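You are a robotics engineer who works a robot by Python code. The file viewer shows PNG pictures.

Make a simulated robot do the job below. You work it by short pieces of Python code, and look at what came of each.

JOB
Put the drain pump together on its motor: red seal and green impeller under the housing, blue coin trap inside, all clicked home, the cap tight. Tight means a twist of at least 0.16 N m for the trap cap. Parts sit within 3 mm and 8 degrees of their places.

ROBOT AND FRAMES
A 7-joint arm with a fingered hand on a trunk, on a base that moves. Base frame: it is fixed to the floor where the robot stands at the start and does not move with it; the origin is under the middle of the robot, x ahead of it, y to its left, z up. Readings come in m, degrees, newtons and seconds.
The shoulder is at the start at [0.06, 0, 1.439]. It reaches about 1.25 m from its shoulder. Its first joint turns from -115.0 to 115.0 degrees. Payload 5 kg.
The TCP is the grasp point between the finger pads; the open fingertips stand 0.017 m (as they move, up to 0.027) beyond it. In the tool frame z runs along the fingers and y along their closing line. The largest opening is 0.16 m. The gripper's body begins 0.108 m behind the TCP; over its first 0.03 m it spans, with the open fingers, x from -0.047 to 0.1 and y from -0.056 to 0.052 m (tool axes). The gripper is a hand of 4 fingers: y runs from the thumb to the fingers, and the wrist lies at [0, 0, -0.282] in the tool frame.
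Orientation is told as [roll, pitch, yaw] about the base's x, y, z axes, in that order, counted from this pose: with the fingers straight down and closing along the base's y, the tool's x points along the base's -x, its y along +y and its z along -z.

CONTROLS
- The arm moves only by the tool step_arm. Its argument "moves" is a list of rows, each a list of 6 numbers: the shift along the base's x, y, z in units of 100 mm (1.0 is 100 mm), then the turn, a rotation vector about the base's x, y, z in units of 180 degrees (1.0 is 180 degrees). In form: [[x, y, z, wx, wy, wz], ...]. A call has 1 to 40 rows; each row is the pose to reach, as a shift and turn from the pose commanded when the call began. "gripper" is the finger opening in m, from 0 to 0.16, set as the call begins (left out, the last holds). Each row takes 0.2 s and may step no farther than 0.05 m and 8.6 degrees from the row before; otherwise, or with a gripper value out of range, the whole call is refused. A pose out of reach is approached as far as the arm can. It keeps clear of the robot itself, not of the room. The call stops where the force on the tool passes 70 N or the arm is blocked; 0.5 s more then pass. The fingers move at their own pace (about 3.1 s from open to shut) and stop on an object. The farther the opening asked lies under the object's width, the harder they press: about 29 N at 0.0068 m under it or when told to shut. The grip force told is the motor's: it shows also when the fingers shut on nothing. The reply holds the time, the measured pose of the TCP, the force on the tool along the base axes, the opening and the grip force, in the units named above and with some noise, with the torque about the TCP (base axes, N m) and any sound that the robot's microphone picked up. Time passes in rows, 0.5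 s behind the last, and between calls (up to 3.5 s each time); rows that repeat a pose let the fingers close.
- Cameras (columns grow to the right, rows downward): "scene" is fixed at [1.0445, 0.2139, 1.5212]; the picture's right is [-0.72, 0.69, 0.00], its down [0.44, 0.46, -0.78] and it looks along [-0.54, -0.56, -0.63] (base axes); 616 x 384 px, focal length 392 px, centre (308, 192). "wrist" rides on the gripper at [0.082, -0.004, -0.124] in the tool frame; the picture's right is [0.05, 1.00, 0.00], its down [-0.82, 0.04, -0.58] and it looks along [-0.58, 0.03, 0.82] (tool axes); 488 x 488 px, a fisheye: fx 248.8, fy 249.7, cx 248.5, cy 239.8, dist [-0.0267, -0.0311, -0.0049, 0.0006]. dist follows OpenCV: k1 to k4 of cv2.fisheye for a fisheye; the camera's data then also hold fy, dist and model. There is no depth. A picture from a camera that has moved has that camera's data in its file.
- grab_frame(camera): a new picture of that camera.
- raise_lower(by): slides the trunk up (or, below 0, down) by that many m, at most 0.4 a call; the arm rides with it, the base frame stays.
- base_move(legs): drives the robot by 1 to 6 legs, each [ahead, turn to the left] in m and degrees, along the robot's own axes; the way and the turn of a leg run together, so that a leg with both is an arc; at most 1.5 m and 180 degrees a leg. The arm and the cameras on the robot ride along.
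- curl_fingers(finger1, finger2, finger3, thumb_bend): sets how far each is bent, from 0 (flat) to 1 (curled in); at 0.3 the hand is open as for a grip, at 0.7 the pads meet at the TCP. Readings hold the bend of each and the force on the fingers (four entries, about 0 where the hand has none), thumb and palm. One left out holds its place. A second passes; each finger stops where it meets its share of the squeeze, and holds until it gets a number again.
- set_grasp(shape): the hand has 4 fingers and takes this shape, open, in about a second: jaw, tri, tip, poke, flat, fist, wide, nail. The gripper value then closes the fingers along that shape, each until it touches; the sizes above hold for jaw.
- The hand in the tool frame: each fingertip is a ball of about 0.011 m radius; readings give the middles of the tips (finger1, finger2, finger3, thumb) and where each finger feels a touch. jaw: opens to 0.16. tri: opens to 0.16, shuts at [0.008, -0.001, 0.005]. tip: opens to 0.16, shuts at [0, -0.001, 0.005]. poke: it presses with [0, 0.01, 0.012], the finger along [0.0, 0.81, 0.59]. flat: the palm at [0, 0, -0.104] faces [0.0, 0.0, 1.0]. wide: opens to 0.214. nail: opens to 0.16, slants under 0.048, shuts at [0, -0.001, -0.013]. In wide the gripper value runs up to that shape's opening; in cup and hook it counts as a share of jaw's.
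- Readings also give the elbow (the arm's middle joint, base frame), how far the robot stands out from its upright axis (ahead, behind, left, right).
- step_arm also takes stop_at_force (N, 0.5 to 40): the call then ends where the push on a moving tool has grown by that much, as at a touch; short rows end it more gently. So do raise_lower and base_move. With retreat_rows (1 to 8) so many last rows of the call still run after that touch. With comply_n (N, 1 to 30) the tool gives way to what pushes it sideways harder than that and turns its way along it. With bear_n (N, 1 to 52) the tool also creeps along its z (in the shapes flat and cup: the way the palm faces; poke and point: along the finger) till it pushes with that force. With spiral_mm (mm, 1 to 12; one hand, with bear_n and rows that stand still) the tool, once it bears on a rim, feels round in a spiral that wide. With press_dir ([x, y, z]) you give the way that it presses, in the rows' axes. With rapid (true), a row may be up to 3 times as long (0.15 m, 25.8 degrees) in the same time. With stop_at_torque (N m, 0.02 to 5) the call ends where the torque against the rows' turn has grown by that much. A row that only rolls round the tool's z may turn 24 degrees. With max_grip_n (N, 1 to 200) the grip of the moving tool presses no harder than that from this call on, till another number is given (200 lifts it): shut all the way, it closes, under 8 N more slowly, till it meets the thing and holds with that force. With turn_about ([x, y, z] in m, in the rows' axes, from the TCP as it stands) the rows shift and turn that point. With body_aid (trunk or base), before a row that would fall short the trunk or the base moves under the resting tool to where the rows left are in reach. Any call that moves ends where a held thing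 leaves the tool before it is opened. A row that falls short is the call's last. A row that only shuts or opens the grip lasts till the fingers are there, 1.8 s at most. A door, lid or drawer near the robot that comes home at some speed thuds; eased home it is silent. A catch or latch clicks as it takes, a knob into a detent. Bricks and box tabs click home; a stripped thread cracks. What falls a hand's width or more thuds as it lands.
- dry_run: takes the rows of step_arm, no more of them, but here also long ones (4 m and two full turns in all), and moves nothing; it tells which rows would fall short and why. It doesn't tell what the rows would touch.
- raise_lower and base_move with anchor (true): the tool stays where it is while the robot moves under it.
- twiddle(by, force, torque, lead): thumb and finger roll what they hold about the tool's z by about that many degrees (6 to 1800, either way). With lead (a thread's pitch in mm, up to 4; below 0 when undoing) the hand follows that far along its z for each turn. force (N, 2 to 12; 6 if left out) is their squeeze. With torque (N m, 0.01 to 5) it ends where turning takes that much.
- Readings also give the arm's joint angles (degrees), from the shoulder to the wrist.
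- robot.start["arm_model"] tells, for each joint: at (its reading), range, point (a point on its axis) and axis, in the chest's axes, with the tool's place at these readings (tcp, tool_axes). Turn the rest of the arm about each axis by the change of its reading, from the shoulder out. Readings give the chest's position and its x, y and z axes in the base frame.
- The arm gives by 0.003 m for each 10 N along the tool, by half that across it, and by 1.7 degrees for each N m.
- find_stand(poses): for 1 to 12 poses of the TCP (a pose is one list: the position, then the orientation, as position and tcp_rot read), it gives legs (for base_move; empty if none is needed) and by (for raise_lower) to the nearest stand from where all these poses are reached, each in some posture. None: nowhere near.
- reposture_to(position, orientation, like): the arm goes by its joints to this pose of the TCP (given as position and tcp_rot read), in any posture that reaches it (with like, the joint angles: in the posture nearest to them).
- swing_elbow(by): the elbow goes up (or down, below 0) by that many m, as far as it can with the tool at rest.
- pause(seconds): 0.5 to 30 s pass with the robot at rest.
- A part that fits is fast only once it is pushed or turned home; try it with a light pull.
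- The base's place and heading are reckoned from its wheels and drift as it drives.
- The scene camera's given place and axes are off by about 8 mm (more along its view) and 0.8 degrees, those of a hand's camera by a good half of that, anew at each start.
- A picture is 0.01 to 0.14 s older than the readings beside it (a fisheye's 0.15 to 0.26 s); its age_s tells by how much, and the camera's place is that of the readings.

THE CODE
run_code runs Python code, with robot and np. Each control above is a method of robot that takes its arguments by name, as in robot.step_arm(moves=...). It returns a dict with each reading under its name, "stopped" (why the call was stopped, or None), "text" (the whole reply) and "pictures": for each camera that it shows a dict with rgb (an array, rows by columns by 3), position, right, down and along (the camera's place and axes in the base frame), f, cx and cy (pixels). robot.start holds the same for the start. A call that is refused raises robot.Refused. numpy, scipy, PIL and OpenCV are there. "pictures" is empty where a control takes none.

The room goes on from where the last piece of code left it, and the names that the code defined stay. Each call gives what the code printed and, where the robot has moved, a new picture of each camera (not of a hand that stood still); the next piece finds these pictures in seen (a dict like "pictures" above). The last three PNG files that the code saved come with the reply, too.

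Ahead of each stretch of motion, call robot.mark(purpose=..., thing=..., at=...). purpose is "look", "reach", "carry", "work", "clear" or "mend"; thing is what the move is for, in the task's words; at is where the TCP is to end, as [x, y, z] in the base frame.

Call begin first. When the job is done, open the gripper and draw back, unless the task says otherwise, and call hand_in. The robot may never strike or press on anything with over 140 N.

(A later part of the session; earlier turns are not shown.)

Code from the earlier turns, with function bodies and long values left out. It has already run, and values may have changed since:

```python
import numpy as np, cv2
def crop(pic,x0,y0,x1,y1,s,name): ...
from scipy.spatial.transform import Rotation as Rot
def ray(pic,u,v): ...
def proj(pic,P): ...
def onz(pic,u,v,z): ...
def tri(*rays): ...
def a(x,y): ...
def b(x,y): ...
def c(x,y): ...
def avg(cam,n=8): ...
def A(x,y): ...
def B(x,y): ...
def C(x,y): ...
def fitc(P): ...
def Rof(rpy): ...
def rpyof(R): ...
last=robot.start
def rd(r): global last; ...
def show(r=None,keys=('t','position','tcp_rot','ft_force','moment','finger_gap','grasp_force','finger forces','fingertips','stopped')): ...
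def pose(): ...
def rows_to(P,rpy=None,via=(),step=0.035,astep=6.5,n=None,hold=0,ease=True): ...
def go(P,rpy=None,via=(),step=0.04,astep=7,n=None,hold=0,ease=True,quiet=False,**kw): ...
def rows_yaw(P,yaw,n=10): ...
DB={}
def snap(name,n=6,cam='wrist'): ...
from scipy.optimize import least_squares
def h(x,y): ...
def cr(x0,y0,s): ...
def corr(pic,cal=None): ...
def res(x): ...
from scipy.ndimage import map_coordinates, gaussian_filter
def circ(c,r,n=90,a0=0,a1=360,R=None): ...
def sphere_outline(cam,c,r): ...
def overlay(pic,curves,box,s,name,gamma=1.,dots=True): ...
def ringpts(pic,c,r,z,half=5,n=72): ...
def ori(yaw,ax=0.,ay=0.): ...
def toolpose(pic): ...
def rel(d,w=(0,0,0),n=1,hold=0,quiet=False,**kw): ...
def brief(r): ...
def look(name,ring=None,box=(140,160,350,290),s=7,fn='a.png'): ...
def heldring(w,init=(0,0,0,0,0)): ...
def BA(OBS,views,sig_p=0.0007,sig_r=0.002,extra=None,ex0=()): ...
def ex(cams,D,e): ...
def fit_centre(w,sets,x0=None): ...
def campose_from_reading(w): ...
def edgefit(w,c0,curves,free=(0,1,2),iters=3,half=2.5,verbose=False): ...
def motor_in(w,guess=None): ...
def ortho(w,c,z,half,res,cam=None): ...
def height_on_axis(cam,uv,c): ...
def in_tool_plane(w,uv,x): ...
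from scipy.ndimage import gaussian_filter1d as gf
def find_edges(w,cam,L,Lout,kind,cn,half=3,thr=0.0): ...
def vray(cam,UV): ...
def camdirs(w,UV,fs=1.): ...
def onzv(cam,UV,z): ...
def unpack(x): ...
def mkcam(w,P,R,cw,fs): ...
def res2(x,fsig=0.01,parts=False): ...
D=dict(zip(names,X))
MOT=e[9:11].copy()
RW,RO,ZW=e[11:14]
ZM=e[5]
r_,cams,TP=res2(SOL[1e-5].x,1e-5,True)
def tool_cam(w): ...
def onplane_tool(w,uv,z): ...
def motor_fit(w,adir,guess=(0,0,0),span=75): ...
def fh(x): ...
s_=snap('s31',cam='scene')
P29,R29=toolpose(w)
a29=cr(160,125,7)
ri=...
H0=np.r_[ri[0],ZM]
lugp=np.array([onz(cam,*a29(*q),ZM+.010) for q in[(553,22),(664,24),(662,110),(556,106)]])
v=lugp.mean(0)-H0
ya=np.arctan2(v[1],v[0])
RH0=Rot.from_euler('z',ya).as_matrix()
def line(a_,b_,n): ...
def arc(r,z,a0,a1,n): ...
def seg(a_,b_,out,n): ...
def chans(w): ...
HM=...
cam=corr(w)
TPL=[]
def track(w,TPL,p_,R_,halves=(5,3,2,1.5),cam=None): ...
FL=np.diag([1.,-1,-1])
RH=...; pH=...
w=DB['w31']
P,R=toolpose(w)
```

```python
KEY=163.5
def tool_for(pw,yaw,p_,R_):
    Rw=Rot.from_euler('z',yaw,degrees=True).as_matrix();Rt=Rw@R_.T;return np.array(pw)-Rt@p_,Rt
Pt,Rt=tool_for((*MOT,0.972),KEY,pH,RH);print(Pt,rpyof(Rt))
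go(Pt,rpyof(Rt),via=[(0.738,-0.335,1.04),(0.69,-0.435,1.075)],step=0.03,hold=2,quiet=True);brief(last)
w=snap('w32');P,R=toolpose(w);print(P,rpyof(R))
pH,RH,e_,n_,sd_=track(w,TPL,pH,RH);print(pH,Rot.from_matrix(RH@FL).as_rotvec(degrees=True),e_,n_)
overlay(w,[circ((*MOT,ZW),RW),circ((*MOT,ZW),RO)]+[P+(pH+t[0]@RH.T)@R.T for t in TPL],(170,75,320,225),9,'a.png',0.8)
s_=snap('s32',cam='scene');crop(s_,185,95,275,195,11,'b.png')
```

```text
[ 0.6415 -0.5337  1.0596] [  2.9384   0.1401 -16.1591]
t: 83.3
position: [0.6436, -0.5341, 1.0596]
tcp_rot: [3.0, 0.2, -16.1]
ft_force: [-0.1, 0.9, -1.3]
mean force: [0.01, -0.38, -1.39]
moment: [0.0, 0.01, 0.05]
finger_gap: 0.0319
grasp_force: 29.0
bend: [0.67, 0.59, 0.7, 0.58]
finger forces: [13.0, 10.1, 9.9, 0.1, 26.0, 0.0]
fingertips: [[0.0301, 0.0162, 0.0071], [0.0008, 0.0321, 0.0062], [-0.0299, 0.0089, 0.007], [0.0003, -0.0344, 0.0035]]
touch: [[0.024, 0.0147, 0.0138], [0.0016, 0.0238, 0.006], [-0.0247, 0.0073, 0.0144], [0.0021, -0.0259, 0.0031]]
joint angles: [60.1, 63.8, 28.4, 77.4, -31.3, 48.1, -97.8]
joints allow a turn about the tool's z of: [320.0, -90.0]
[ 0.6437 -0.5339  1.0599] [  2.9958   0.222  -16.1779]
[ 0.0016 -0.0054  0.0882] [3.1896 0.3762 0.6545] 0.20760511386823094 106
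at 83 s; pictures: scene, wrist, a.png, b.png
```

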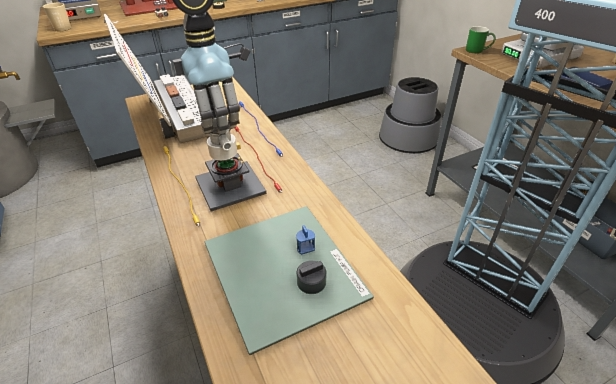

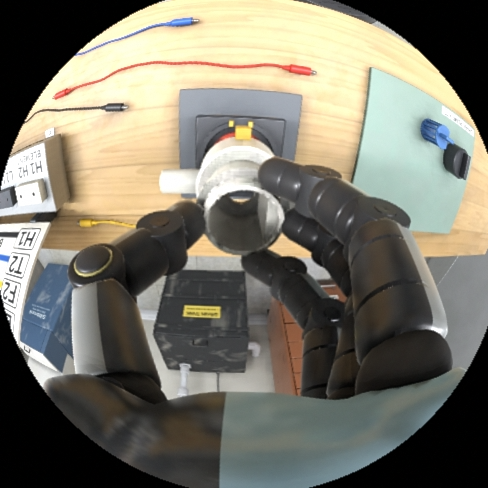

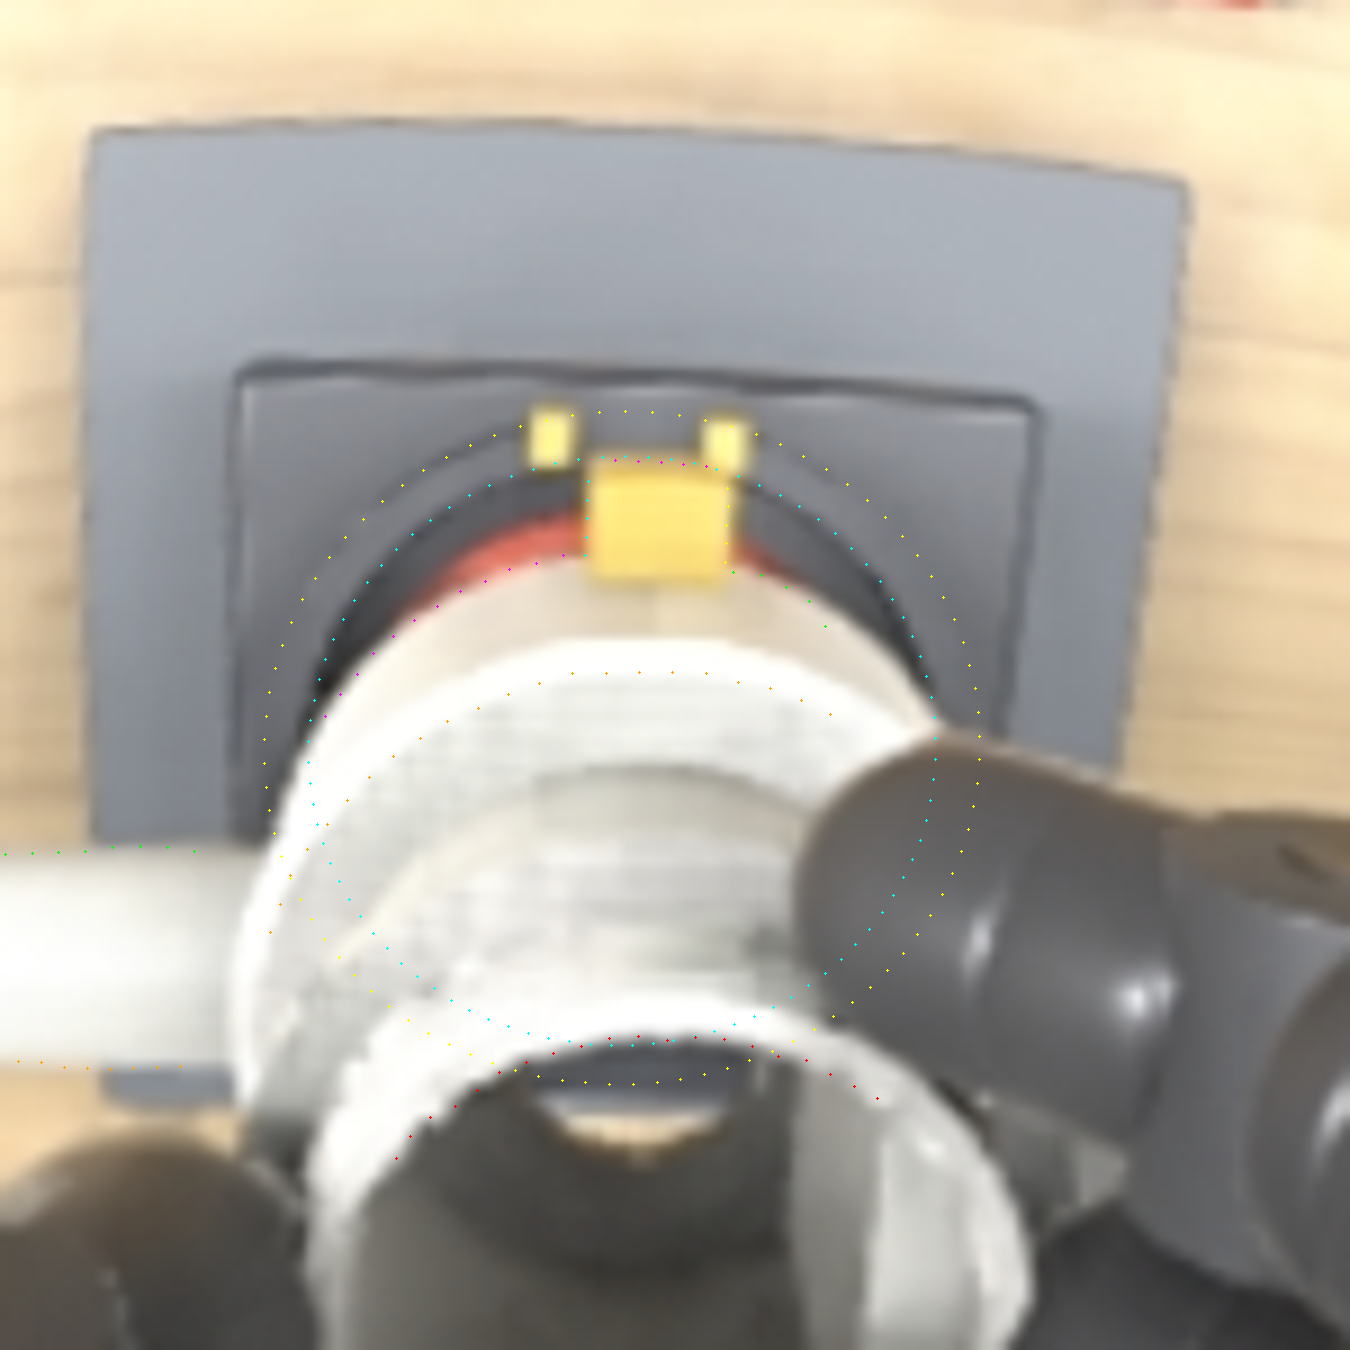

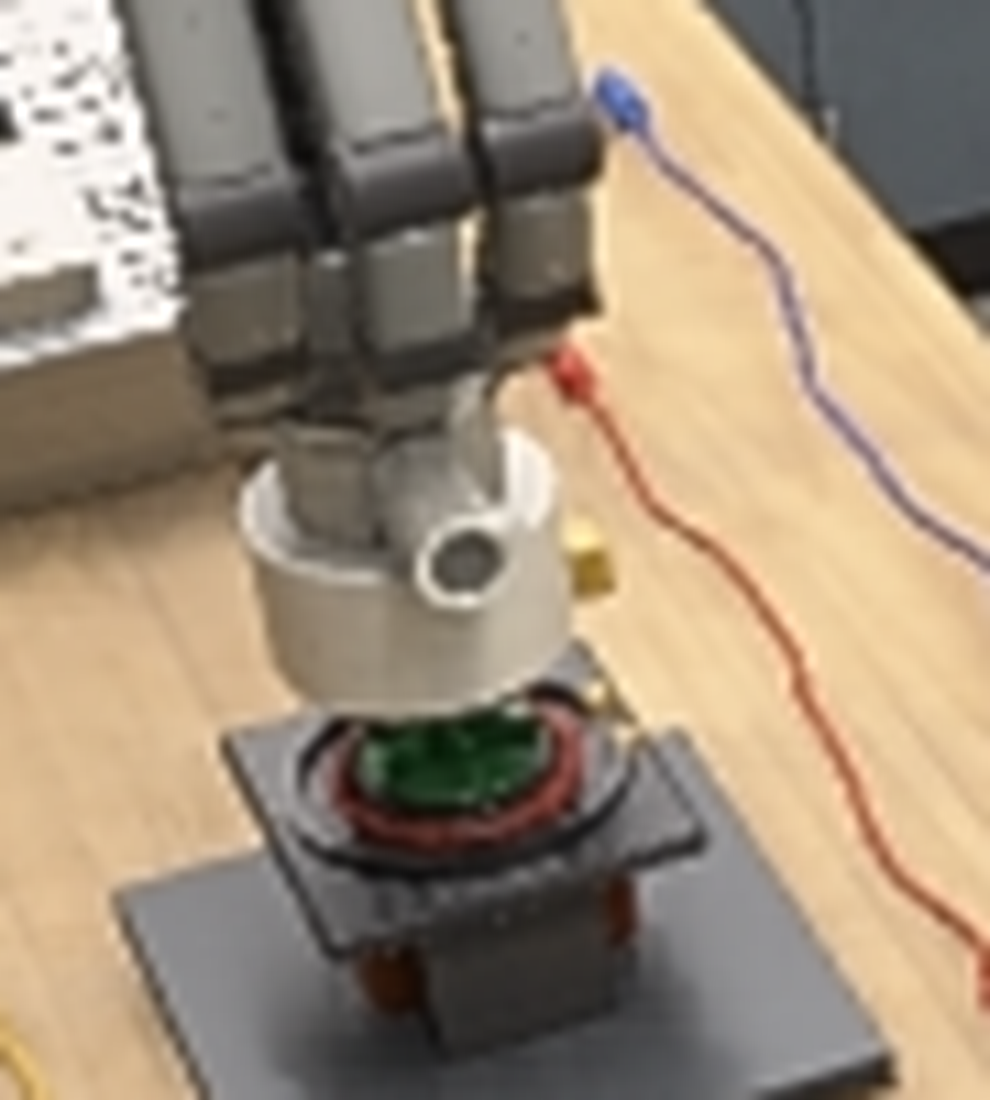

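```python
a32=cr(170,75,9);w=DB['w32'];cam=corr(w);P,R=toolpose(w)
def blob(w,uv,rad=3.5,cn='yel'):
    g=chans(w)[cn];Y,X=np.mgrid[0:488,0:488];m=(np.abs(X-uv[0])<=rad)&(np.abs(Y-uv[1])<=rad);gg=np.clip(g-0.35*g[m].max(),0,None)*m
    return np.array([(gg*X).sum(),(gg*Y).sum()])/gg.sum()
po=np.array([onz(cam,*a32(*q),0.9375) for q in[(551,438),(725,447)]]);v=po[1]-po[0];kd=np.degrees(np.arctan2(v[1],v[0]))+90
fl=np.array([onz(cam,*a32(*q),0.930) for q in[(238,377),(1032,412)]]);v2=fl[1]-fl[0]
pl=np.array([onz(cam,*a32(*q),0.873) for q in[(93,133),(1188,186)]]);v3=pl[1]-pl[0]
print(po,kd,np.linalg.norm(v),'flange',np.degrees(np.arctan2(v2[1],v2[0]))+90,np.linalg.norm(v2),'plate',np.degrees(np.arctan2(v3[1],v3[0]))+90,np.linalg.norm(v3))
u=np.array([np.cos(np.radians(163.3)),np.sin(np.radians(163.3))])
RP=np.linalg.norm((D['post1']+D['post2'])[:2]/2-MOT);print('RP',RP)
mc_=po.mean(0)[:2]-RP*u;print('motor by posts',mc_,'by flange',fl.mean(0)[:2]-u*np.linalg.norm(v2)/2)
hb=P+R@pH;Rw=R@RH;print('housing bottom',hb,Rot.from_matrix(Rw).as_euler('xyz',degrees=True))
Pt,Rt=tool_for((*mc_,0.9405),163.3,pH,RH);print(Pt-P,Rot.from_matrix(Rt@R.T).as_rotvec(degrees=True))
```

```text
[[ 0.6009 -0.5323  0.9375]
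 [ 0.6064 -0.5144  0.9375]] 162.7277262811597 0.018791925337872765 flange 163.1892026517035 0.08867864989077483 plate 163.04487625005441 0.14811714802551332
RP 0.037399609382009966
motor by posts [ 0.6395 -0.5341] by flange [ 0.6403 -0.5346]
housing bottom [ 0.6416 -0.5341  0.9716] [  0.1986  -0.614  163.1771]
[-0.0031 -0.     -0.0311] [ 0.0131 -0.6452  0.1218]
at 83 s; pictures: none, as the robot has not moved
```

```python
RHa=Rot.from_rotvec([3.1,0.15,0.55],degrees=True).as_matrix()@FL
Pt,Rt=tool_for((0.6398,-0.5343,0.9410),163.15,pH,RHa);d=Pt-P;wv=Rot.from_matrix(Rt@R.T).as_rotvec(degrees=True);print(d,wv)
rows=[[*(d*10*np.array([min(1,t*2.5),min(1,t*2.5),t])),*(wv/180*min(1,t*2.5))] for t in(0.15,0.35,0.55,0.72,0.87,1.0,1.0,1.0)]
r=rd(robot.step_arm(moves=[[float(v) for v in q] for q in rows],stop_at_force=4));brief(r)
w=snap('w33');P,R=toolpose(w);print(P,rpyof(R))
pH,RH,e_,n_,sd_=track(w,TPL,pH,RH,halves=(2,1.5));print(pH,Rot.from_matrix(RH@FL).as_rotvec(degrees=True),e_,n_)
overlay(w,[circ((*MOT,ZW),RW),circ((*MOT,ZW),RO)],(185,100,305,200),11,'a.png',0.8)
s_=snap('s33',cam='scene');crop(s_,195,125,265,195,14,'b.png')
```

```text
[-0.0024 -0.0002 -0.0306] [-0.0088 -0.4003 -0.1265]
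t: 85.2
position: [0.6399, -0.536, 1.0281]
tcp_rot: [2.9, 0.1, -16.1]
ft_force: [-0.4, -0.3, -1.0]
mean force: [0.15, -0.34, -0.9]
moment: [-0.03, -0.02, 0.0]
finger_gap: 0.0319
grasp_force: 29.0
bend: [0.67, 0.59, 0.7, 0.58]
finger forces: [15.0, 10.1, 10.8, 0.0, 27.0, 0.0]
fingertips: [[0.0296, 0.0157, 0.0058], [0.0008, 0.0321, 0.0062], [-0.0299, 0.0089, 0.007], [0.0003, -0.0344, 0.0035]]
touch: [[0.0234, 0.0134, 0.0165], [0.0014, 0.0241, 0.0064], [-0.0243, 0.0068, 0.0148], [0.0025, -0.0251, 0.0043]]
joint angles: [59.7, 66.1, 27.4, 76.9, -32.0, 46.1, -97.6]
joints allow a turn about the tool's z of: [320.0, -90.0]
[ 0.6417 -0.5334  1.0279] [  2.963    0.3253 -16.169 ]
[ 0.0017 -0.0052  0.088 ] [3.0264 0.4461 0.5644] 0.2833116279281855 107
at 85 s; pictures: scene, wrist, a.png, b.png
```

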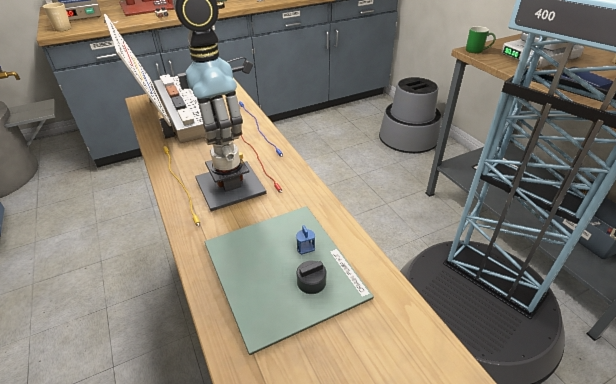

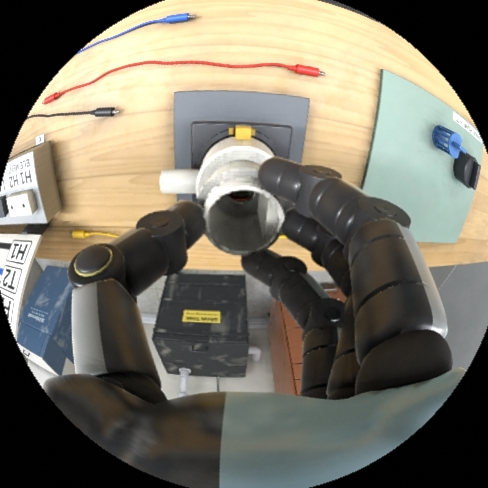

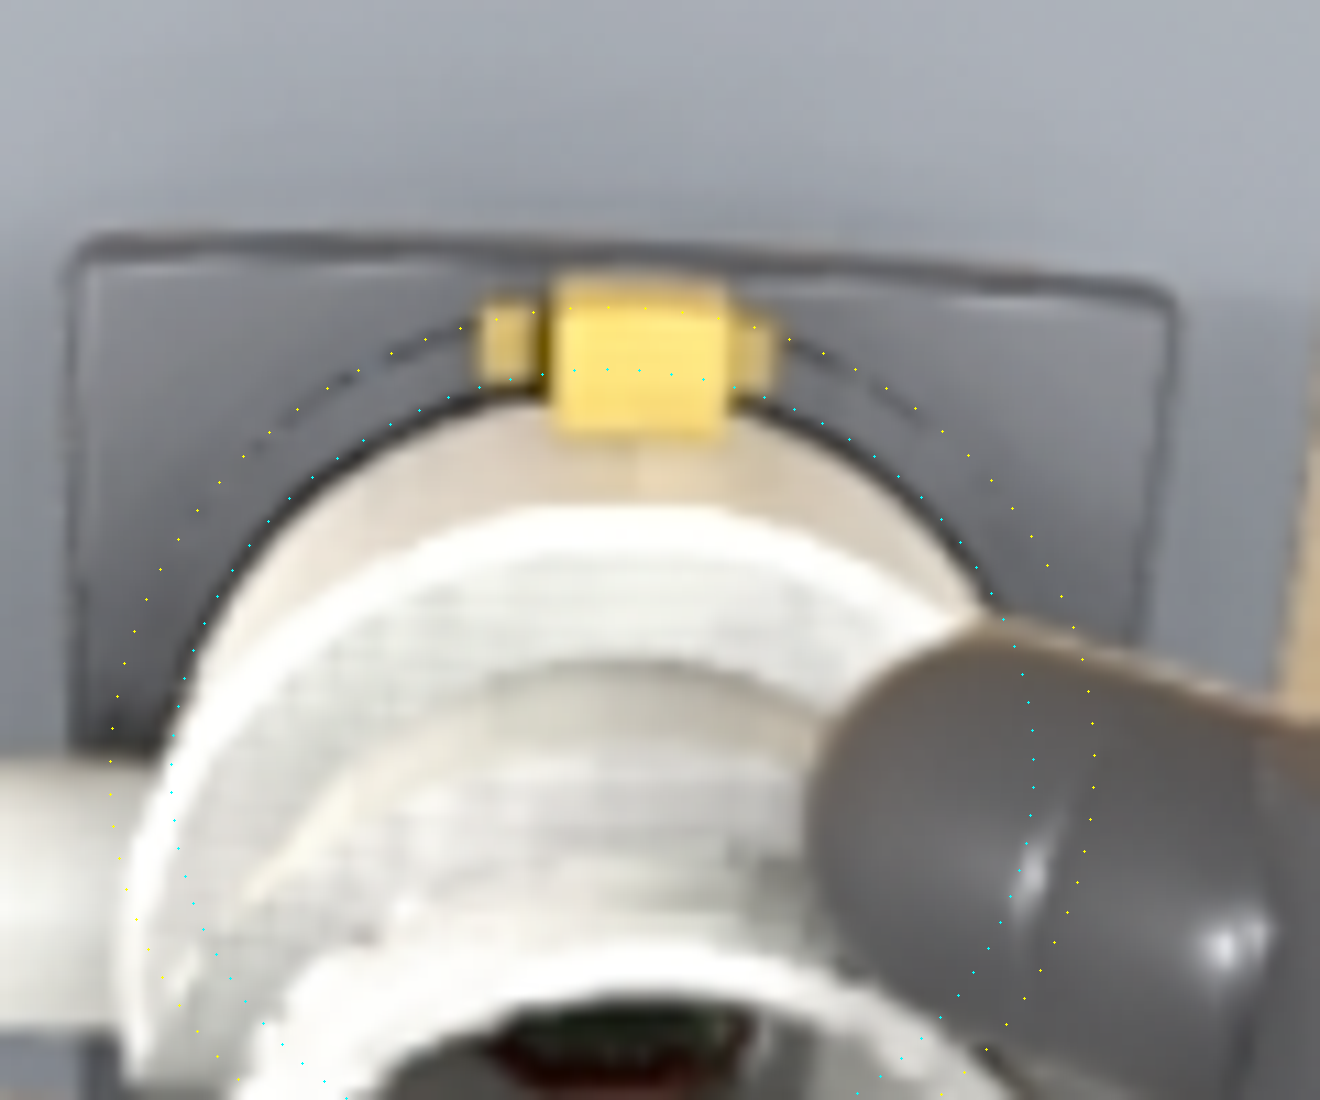

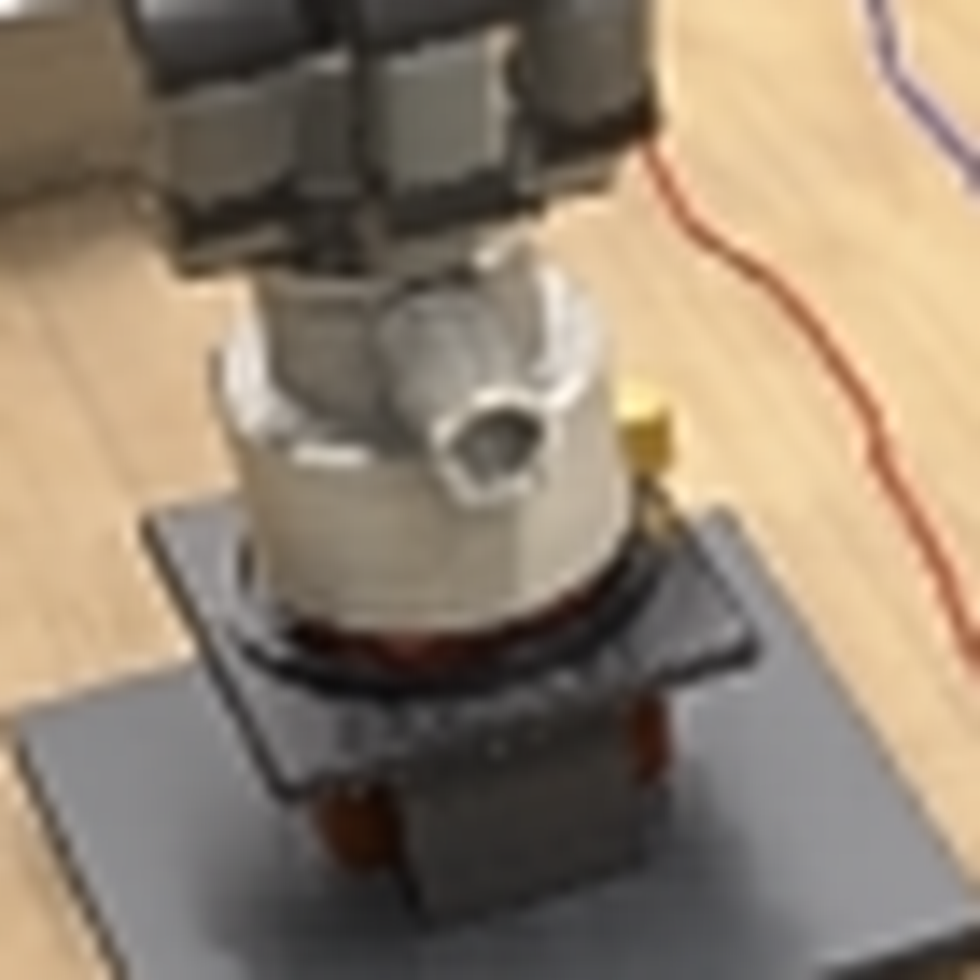

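```python
a33=cr(185,100,11);w=DB['w33'];cam=corr(w);P,R=toolpose(w)
po=np.array([onz(cam,*a33(*q),0.9375) for q in[(478,343),(775,358)]]);mc_=po.mean(0)[:2]-RP*u
fl=np.array([onz(cam,*a33(*q),0.930) for q in[(75,255),(1172,295)]]);mf=fl.mean(0)[:2]-u*np.linalg.norm(fl[1]-fl[0])/2
hb=P+R@pH;print(mc_,mf,hb,Rot.from_matrix(R@RH).as_euler('xyz',degrees=True))
d=np.clip((mc_+mf)/2-hb[:2],-.001,.001);print(d)
rows=[[d[0]*10,d[1]*10,-0.02*i,0,0,0] for i in range(1,9)]
r=rd(robot.step_arm(moves=[[float(v) for v in q] for q in rows],stop_at_force=5));brief(r)
w=snap('w34');P,R=toolpose(w);print(P,rpyof(R))
pH,RH,e_,n_,sd_=track(w,TPL[2:],pH,RH,halves=(2,1.5));print(pH,Rot.from_matrix(RH@FL).as_rotvec(degrees=True),e_,n_,'bottom',P+R@pH)
overlay(w,[circ((*MOT,ZW),RW),circ((*MOT,ZW),RO)],(185,100,305,200),11,'a.png',0.8)
s_=snap('s34',cam='scene');crop(s_,195,125,265,195,14,'b.png')
```

```text
[ 0.6395 -0.534 ] [ 0.6397 -0.5342] [ 0.6394 -0.5334  0.9397] [  0.0689  -0.7854 163.2781]
[ 0.0002 -0.0007]
t: 87.3
position: [0.6412, -0.5341, 1.0177]
tcp_rot: [3.2, -0.1, -16.0]
ft_force: [-0.4, 1.2, -2.3]
moment: [-0.02, -0.05, -0.04]
finger_gap: 0.0318
grasp_force: 28.7
bend: [0.67, 0.59, 0.7, 0.58]
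finger forces: [17.1, 10.5, 11.3, 0.0, 26.2, 0.1]
fingertips: [[0.0296, 0.0157, 0.0058], [0.0008, 0.0321, 0.0062], [-0.0299, 0.0089, 0.007], [0.0003, -0.0344, 0.0035]]
touch: [[0.024, 0.014, 0.0162], [0.0007, 0.0245, 0.0055], [-0.0243, 0.0071, 0.0158], [0.0018, -0.0257, 0.0037]]
joint angles: [59.8, 67.1, 27.4, 76.4, -31.9, 45.5, -98.1]
joints allow a turn about the tool's z of: [320.0, -90.0]
heard: snap
stopped in row 8: the force on the tool changed by as much as was asked; the commanded pose now lies on the row's line, as far along as the tool got
STOP: stopped in row 8: the force on the tool changed by as much as was asked; the commanded pose now lies on the row's line, as far along as the tool got
[ 0.6425 -0.5342  1.0165] [  3.3167  -0.0119 -16.0817]
[ 0.0014 -0.0054  0.0882] [3.2461 0.306  0.7726] 0.2326288561653828 91 bottom [ 0.6411 -0.5341  0.9282]
at 87 s; pictures: scene, wrist, a.png, b.png
```

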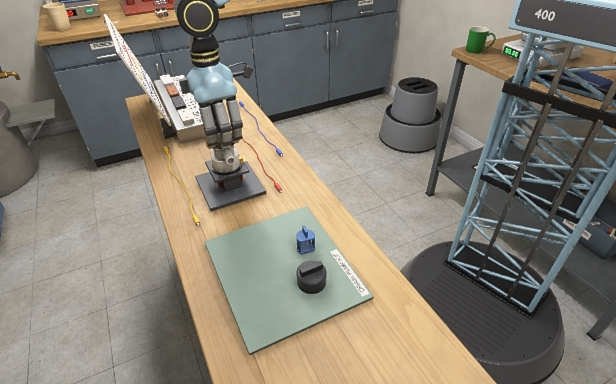

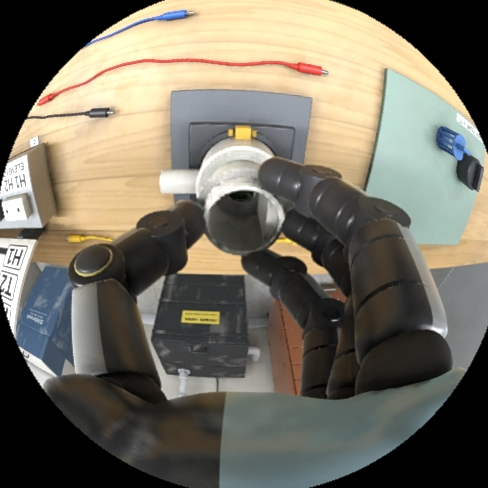

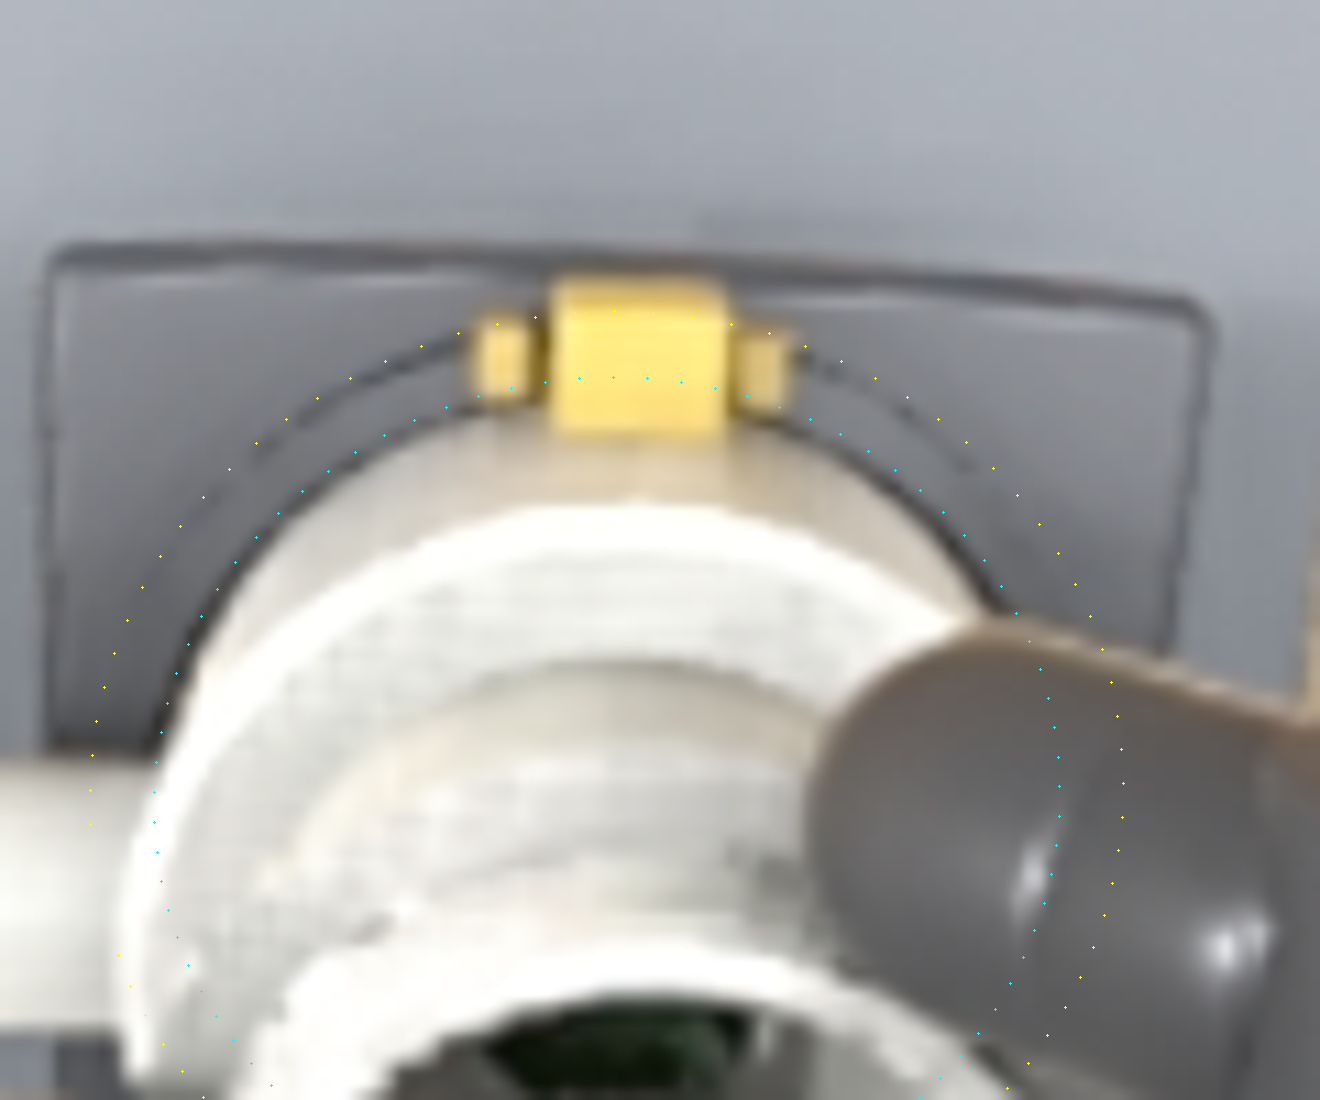

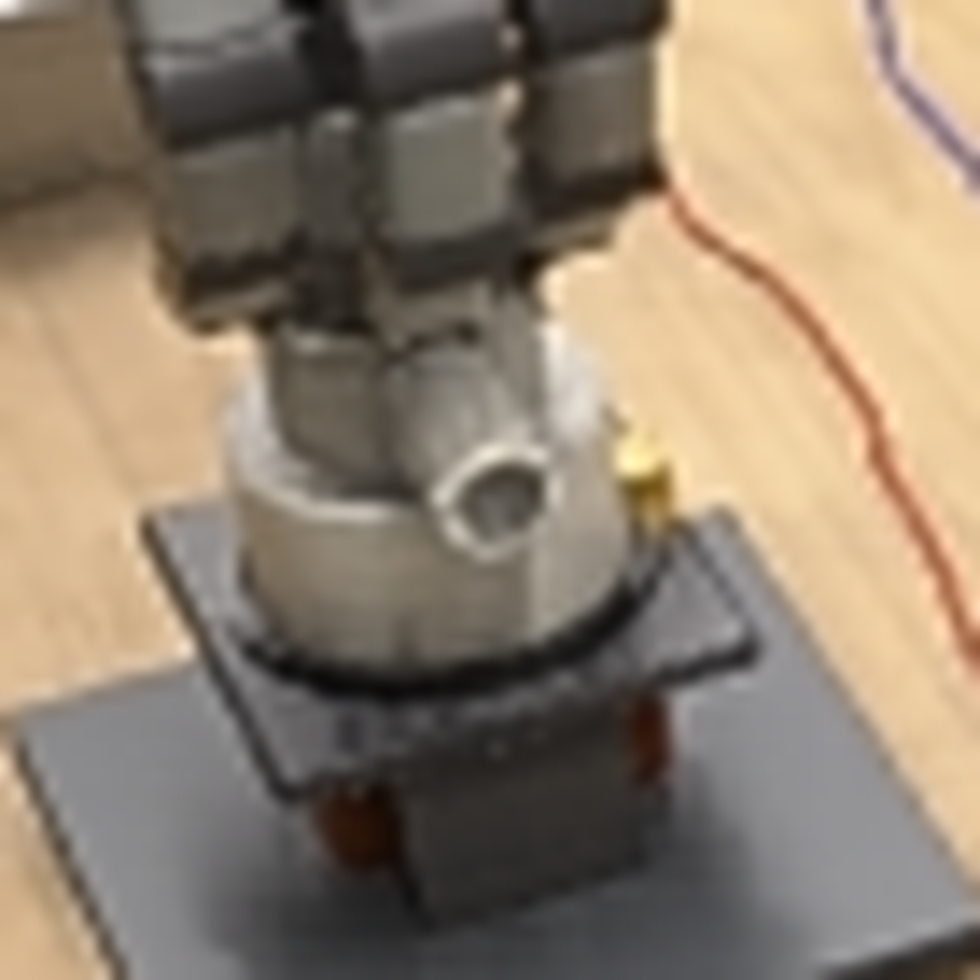

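```python
robot.mark(purpose='work',thing='housing',at=[0.641,-0.5341,1.017])
rel((0,0,0),n=1,hold=5,bear_n=20,press_dir=[0,0,-1])
f0=last['ft_force'][2]
rel((0,0,0.0115),n=4,hold=2)
w=snap('w35');P,R=toolpose(w)
p2,R2,e_,n_,sd_=track(w,TPL[2:],pH,RH,halves=(2,1.5));print(p2,Rot.from_matrix(R2@FL).as_rotvec(degrees=True),e_,n_,'bottom',P+R@p2)
```

```text
t: 88.7
position: [0.6414, -0.5343, 1.0153]
tcp_rot: [3.5, 0.1, -16.0]
ft_force: [-2.6, 1.7, 18.2]
mean force: [-2.39, 2.59, 14.48]
moment: [0.16, 0.14, 0.14]
finger_gap: 0.0331
grasp_force: 29.2
bend: [0.67, 0.59, 0.7, 0.58]
finger forces: [21.8, 9.9, 16.3, 0.1, 29.0, 0.0]
fingertips: [[0.0295, 0.017, 0.0062], [-0.0001, 0.0329, 0.0063], [-0.0301, 0.01, 0.0049], [0.0003, -0.034, 0.0038]]
touch: [[0.0238, 0.014, 0.0163], [0.0011, 0.0244, 0.0063], [-0.0255, 0.0083, 0.0159], [0.0021, -0.0251, 0.0031]]
joint angles: [59.7, 67.6, 27.4, 75.7, -31.8, 46.0, -98.4]
joints allow a turn about the tool's z of: [320.0, -90.0]
t: 90.0
position: [0.6413, -0.5344, 1.0157]
tcp_rot: [3.3, 0.1, -16.1]
ft_force: [2.4, -0.6, -4.9]
mean force: [2.29, -1.84, -4.61]
moment: [0.0, 0.09, 0.08]
finger_gap: 0.0331
grasp_force: 29.2
bend: [0.67, 0.59, 0.7, 0.58]
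finger forces: [16.8, 9.9, 16.6, 0.0, 26.1, 0.1]
fingertips: [[0.0295, 0.017, 0.0062], [-0.0001, 0.0329, 0.0063], [-0.0301, 0.01, 0.0049], [0.0003, -0.034, 0.0038]]
touch: [[0.0246, 0.0141, 0.0162], [0.001, 0.0248, 0.006], [-0.0253, 0.0077, 0.0164], [0.0024, -0.0249, 0.0039]]
joint angles: [59.7, 67.2, 27.3, 76.2, -31.8, 45.7, -98.2]
joints allow a turn about the tool's z of: [320.0, -90.0]
[ 0.0014 -0.0045  0.0873] [3.0398 0.1418 0.794 ] 0.2847452096229175 90 bottom [ 0.6387 -0.5341  0.9285]
at 90 s; pictures: scene, wrist
```

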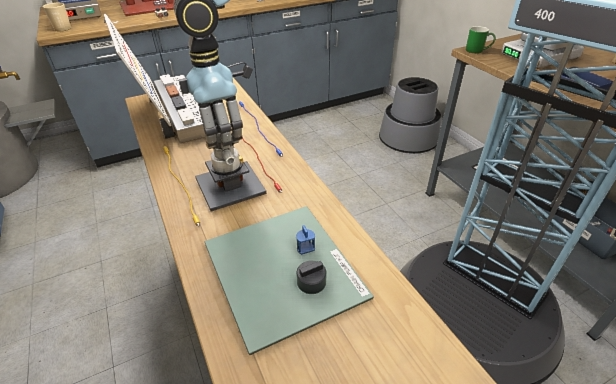

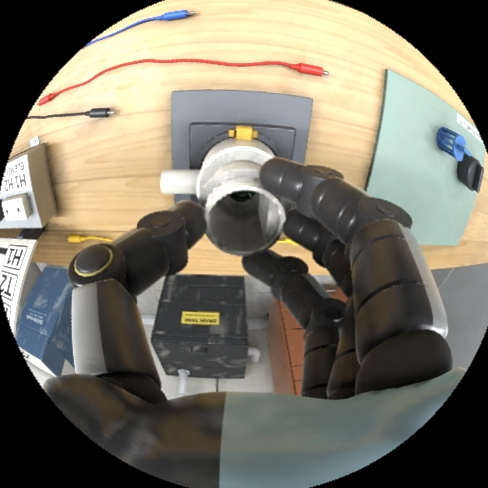

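```python
crop(DB['w28'],328,85,398,145,16,'a.png')
crop(DB['w3'],240,285,300,355,15,'b.png')
crop(DB['w2'],255,185,310,245,18,'c.png')
```

```text
at 90 s; pictures: a.png, b.png, c.png
```

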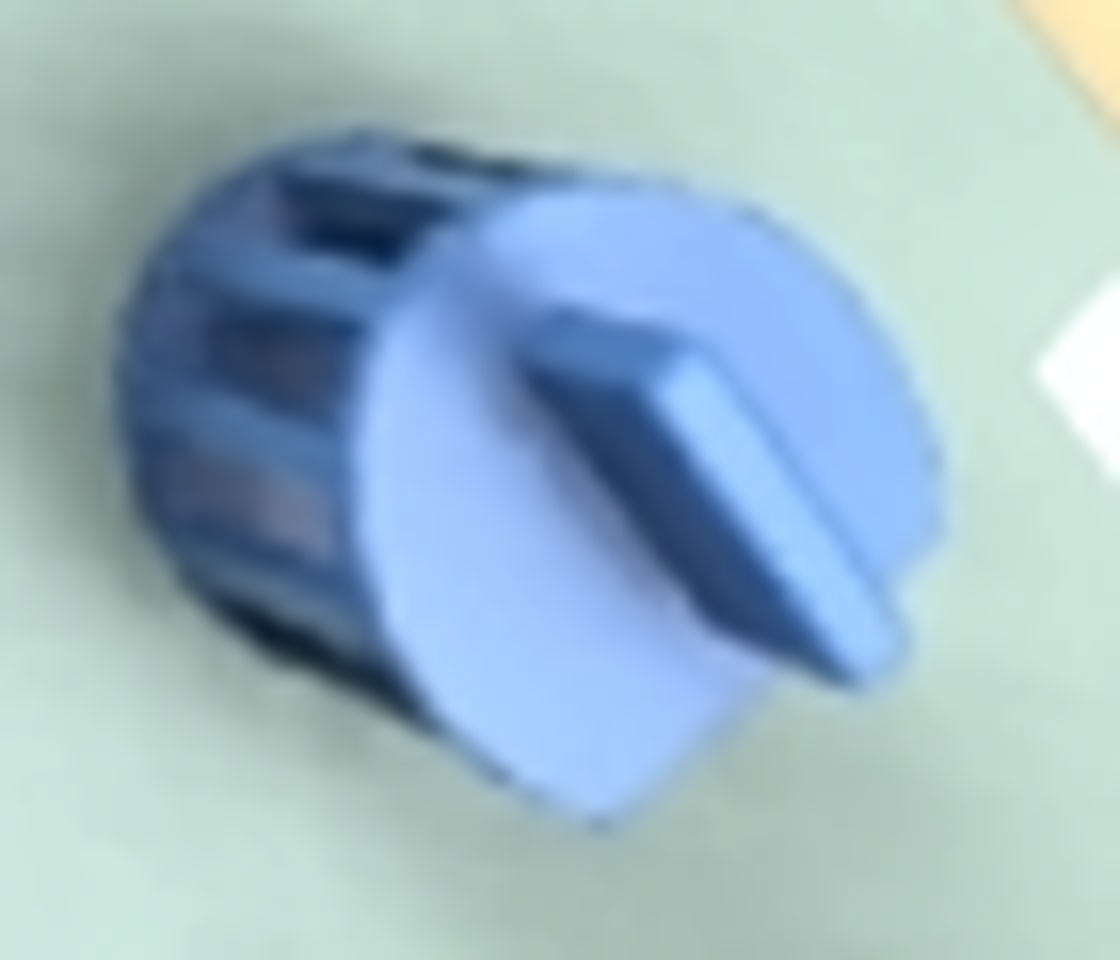

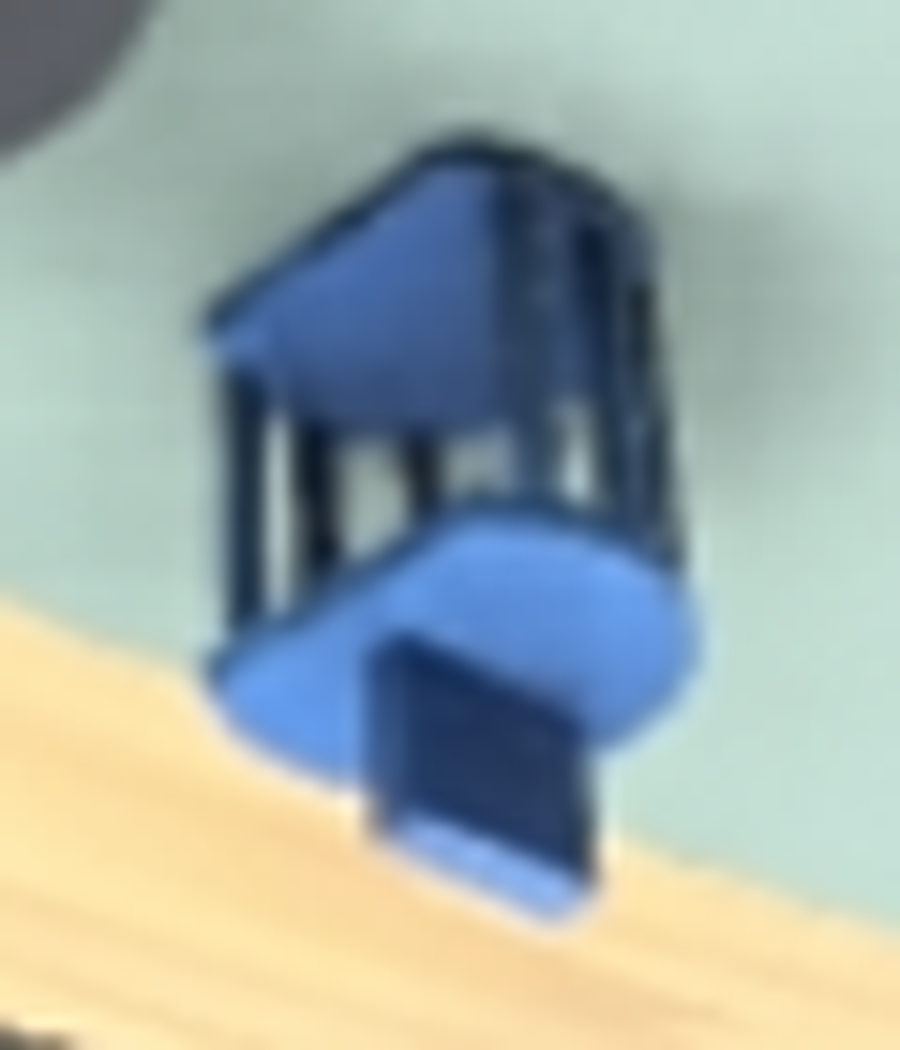

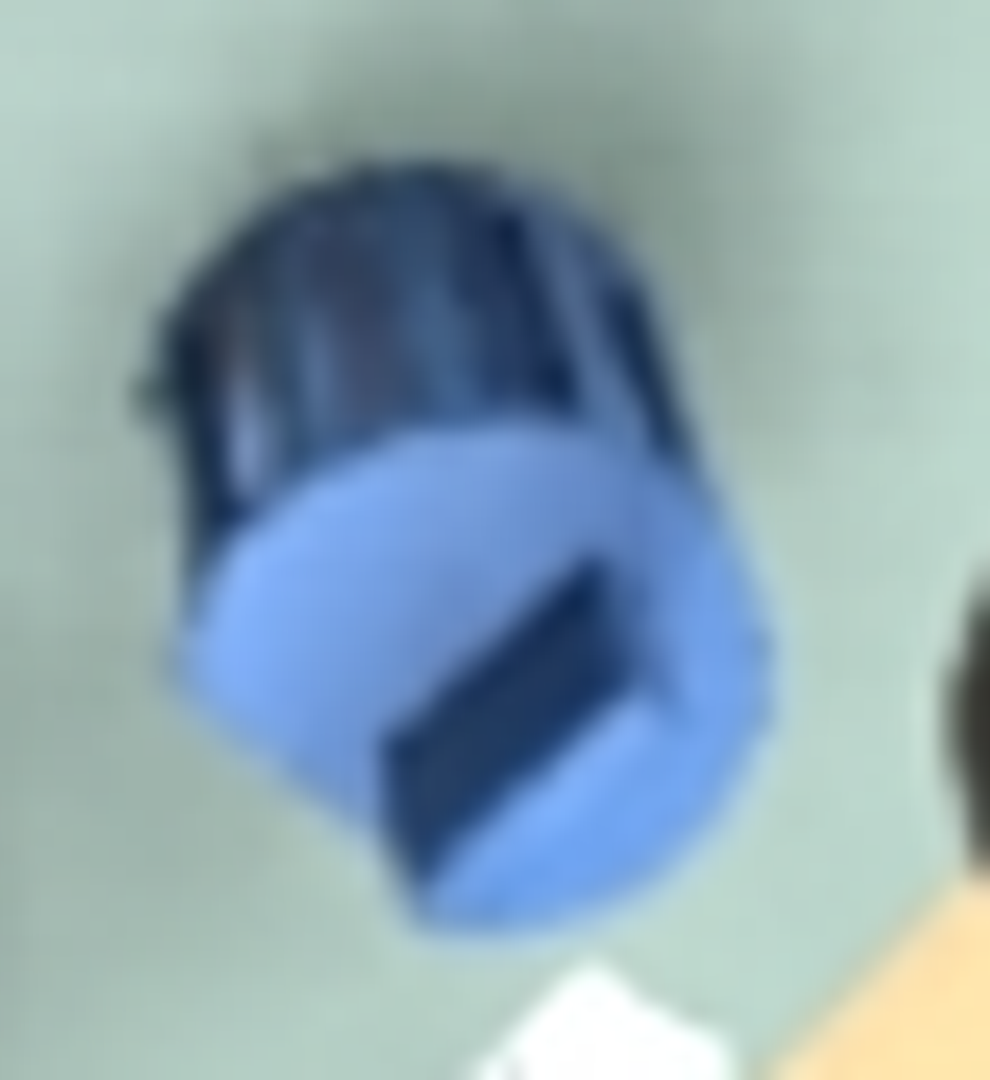

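```python
t28=cr(328,85,16);t3=cr(240,285,15);t2=cr(255,185,18);cams['w28']=corr(DB['w28'])
TO={'top':{'w28':[t28(*q) for q in[(355,480),(385,310),(480,210),(620,178),(760,210),(880,340),(945,490),(410,690),(520,790)]],'w3':[t3(*q) for q in[(520,520),(620,545),(695,620),(660,715),(300,780),(235,730)]],'w2':[t2(*q) for q in[(230,545),(350,450),(500,418),(650,455),(750,590),(775,700),(700,850),(560,925)]]},
    'bot':{'w28':[t28(*q) for q in[(115,380),(160,240),(260,160),(360,130),(150,530)]],'w2':[t2(*q) for q in[(165,320),(260,215),(420,158),(550,190),(630,270)]],'w3':[t3(*q) for q in[(520,145),(600,180),(650,240)]]}}
def ft(x):
    r=[]
    for k,(rr,z) in{'top':(x[2],x[3]),'bot':(x[4],ZM)}.items():
        for v,L in TO[k].items():
            for uv in L:
                P=onz(cams[v],*uv,z);r.append((np.hypot(P[0]-x[0],P[1]-x[1])-rr)/0.0005)
    return r
st=least_squares(ft,[.648,-.226,.02,.912,.02],x_scale=.001,loss='soft_l1');print(st.x,st.x[3]-ZM,np.std(st.fun));TC=st.x[:2];ZT=st.x[3]
for nm,L in{'tab back':[('w28',t28(680,362)),('w3',t3(572,905)),('w2',t2(660,705)),('s0',A(985,207))],'tab front':[('w28',t28(882,662)),('w3',t3(398,826)),('w2',t2(445,905)),('s0',A(1018,265))],
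    'corner +x':[('w28',t28(600,832)),('w3',t3(480,520)),('w2',t2(170,672))],'corner -x':[('w28',t28(945,535)),('w3',t3(205,690))]}.items():
    P,e_=tri(*[ray(cams[v],*uv) for v,uv in L]);print(nm,P-np.r_[TC,ZM],np.round(e_,4))
c_=[onz(cams['w28'],*t28(*q),ZT)[:2]-TC for q in[(600,832),(945,535)]];v=c_[1]-c_[0];print(c_,np.degrees(np.arctan2(v[1],v[0]))-90,np.linalg.norm(np.mean(c_,0)))
c_=[onz(cams['w28'],*t28(*q),ZM+.062)[:2]-TC for q in[(655,380),(700,345),(858,690),(908,645)]];print(c_)
```

```text
[ 0.6516 -0.2256  0.0201  0.9118  0.019 ] 0.043443397428423625 1.3202629786549025
tab back [-0.0054 -0.0116  0.0614] [0.0004 0.0008 0.0006 0.0003]
tab front [0.0024 0.0064 0.0619] [0.001  0.0007 0.001  0.0006]
corner +x [0.0198 0.0057 0.0434] [0.0006 0.0008 0.0008]
corner -x [-0.0088  0.0183  0.0436] [0.0004 0.0004]
[array([0.0203, 0.0059]), array([-0.0085,  0.018 ])] 67.2471706708047 0.013343500703085775
[array([-0.0033, -0.0126]), array([-0.0065, -0.0111]), array([0.0055, 0.0063]), array([0.0014, 0.0079])]
at 90 s; pictures: none, as the robot has not moved
```

```python
robot.mark(purpose='clear',thing='housing',at=[0.643,-0.515,1.06])
rows=[[0,0,-0.025,0,0,0],[0,0,-0.025,0,0,0],[0,0,-0.02,0,0,0],[0,0,0.04,0,0,0],[0,0,0.15,0,0,0],[0.0,0.02,0.28,0,0,-2/180],[0.01,0.09,0.38,0,0,-6/180],[0.02,0.19,0.42,0,0,-11/180]]
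r=rd(robot.step_arm(moves=rows,gripper=0.075,max_grip_n=200));brief(r)
if not r['stopped']:
    robot.mark(purpose='reach',thing='blue coin trap',at=[0.6504,-0.2284,0.9323])
    r=rd(robot.set_grasp(shape='tip'))
    w=snap('w36');overlay(w,[],(150,90,330,270),7,'a.png',1.1)
    go((0.6504,-0.2284,0.962),(0,0,247.2),via=[(0.647,-0.36,1.045)],astep=7.5,hold=2,gripper=0.02,quiet=True);brief(last)
    w=snap('w37');P,R=toolpose(w);print(P,rpyof(R));tips=P+w['tips']@R.T
    overlay(w,[circ((*TC,ZT),0.02),circ((*TC,ZM),0.02)]+[sphere_outline(corr(w),t,0.011) for t in tips[[1,3]]],(185,140,305,260),10,'b.png',1.)
```

```text
t: 92.1
position: [0.6434, -0.5167, 1.0592]
tcp_rot: [3.2, -0.4, -27.1]
ft_force: [-0.6, -0.4, 0.1]
moment: [0.0, 0.02, -0.04]
finger_gap: 0.0771
grasp_force: 0.0
bend: [0.52, 0.51, 0.51, 0.5]
finger forces: [0.1, 0.0, 0.0, 0.0, 0.0, 0.1]
fingertips: [[0.0301, 0.047, 0.0072], [0.0001, 0.0495, 0.0057], [-0.0307, 0.0477, 0.006], [0.0007, -0.051, 0.0044]]
joint angles: [58.4, 61.6, 25.6, 81.0, -28.1, 44.2, -87.3]
joints allow a turn about the tool's z of: [310.0, -100.0]
t: 97.1
position: [0.6493, -0.2284, 0.9634]
tcp_rot: [-0.1, 0.3, -113.0]
ft_force: [0.2, -0.7, 0.7]
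mean force: [0.13, 0.26, 0.01]
moment: [-0.01, 0.04, 0.02]
finger_gap: 0.0201
grasp_force: 0.1
bend: [0.02, 0.65, 0.07, 0.65]
finger forces: [0.0, 0.1, 0.1, 0.0, 0.1, 0.0]
fingertips: [[0.0299, 0.1247, -0.0153], [-0.0002, 0.0198, 0.0058], [-0.0297, 0.1171, -0.0073], [-0.0004, -0.0233, 0.0041]]
joint angles: [20.9, 57.8, -0.4, 103.9, 2.1, 18.4, -0.3]
joints allow a turn about the tool's z of: [220.0, -230.0]
[ 0.6496 -0.2277  0.9649] [  -0.0195    0.4049 -112.8245]
at 97 s; pictures: scene, wrist, a.png, b.png
```

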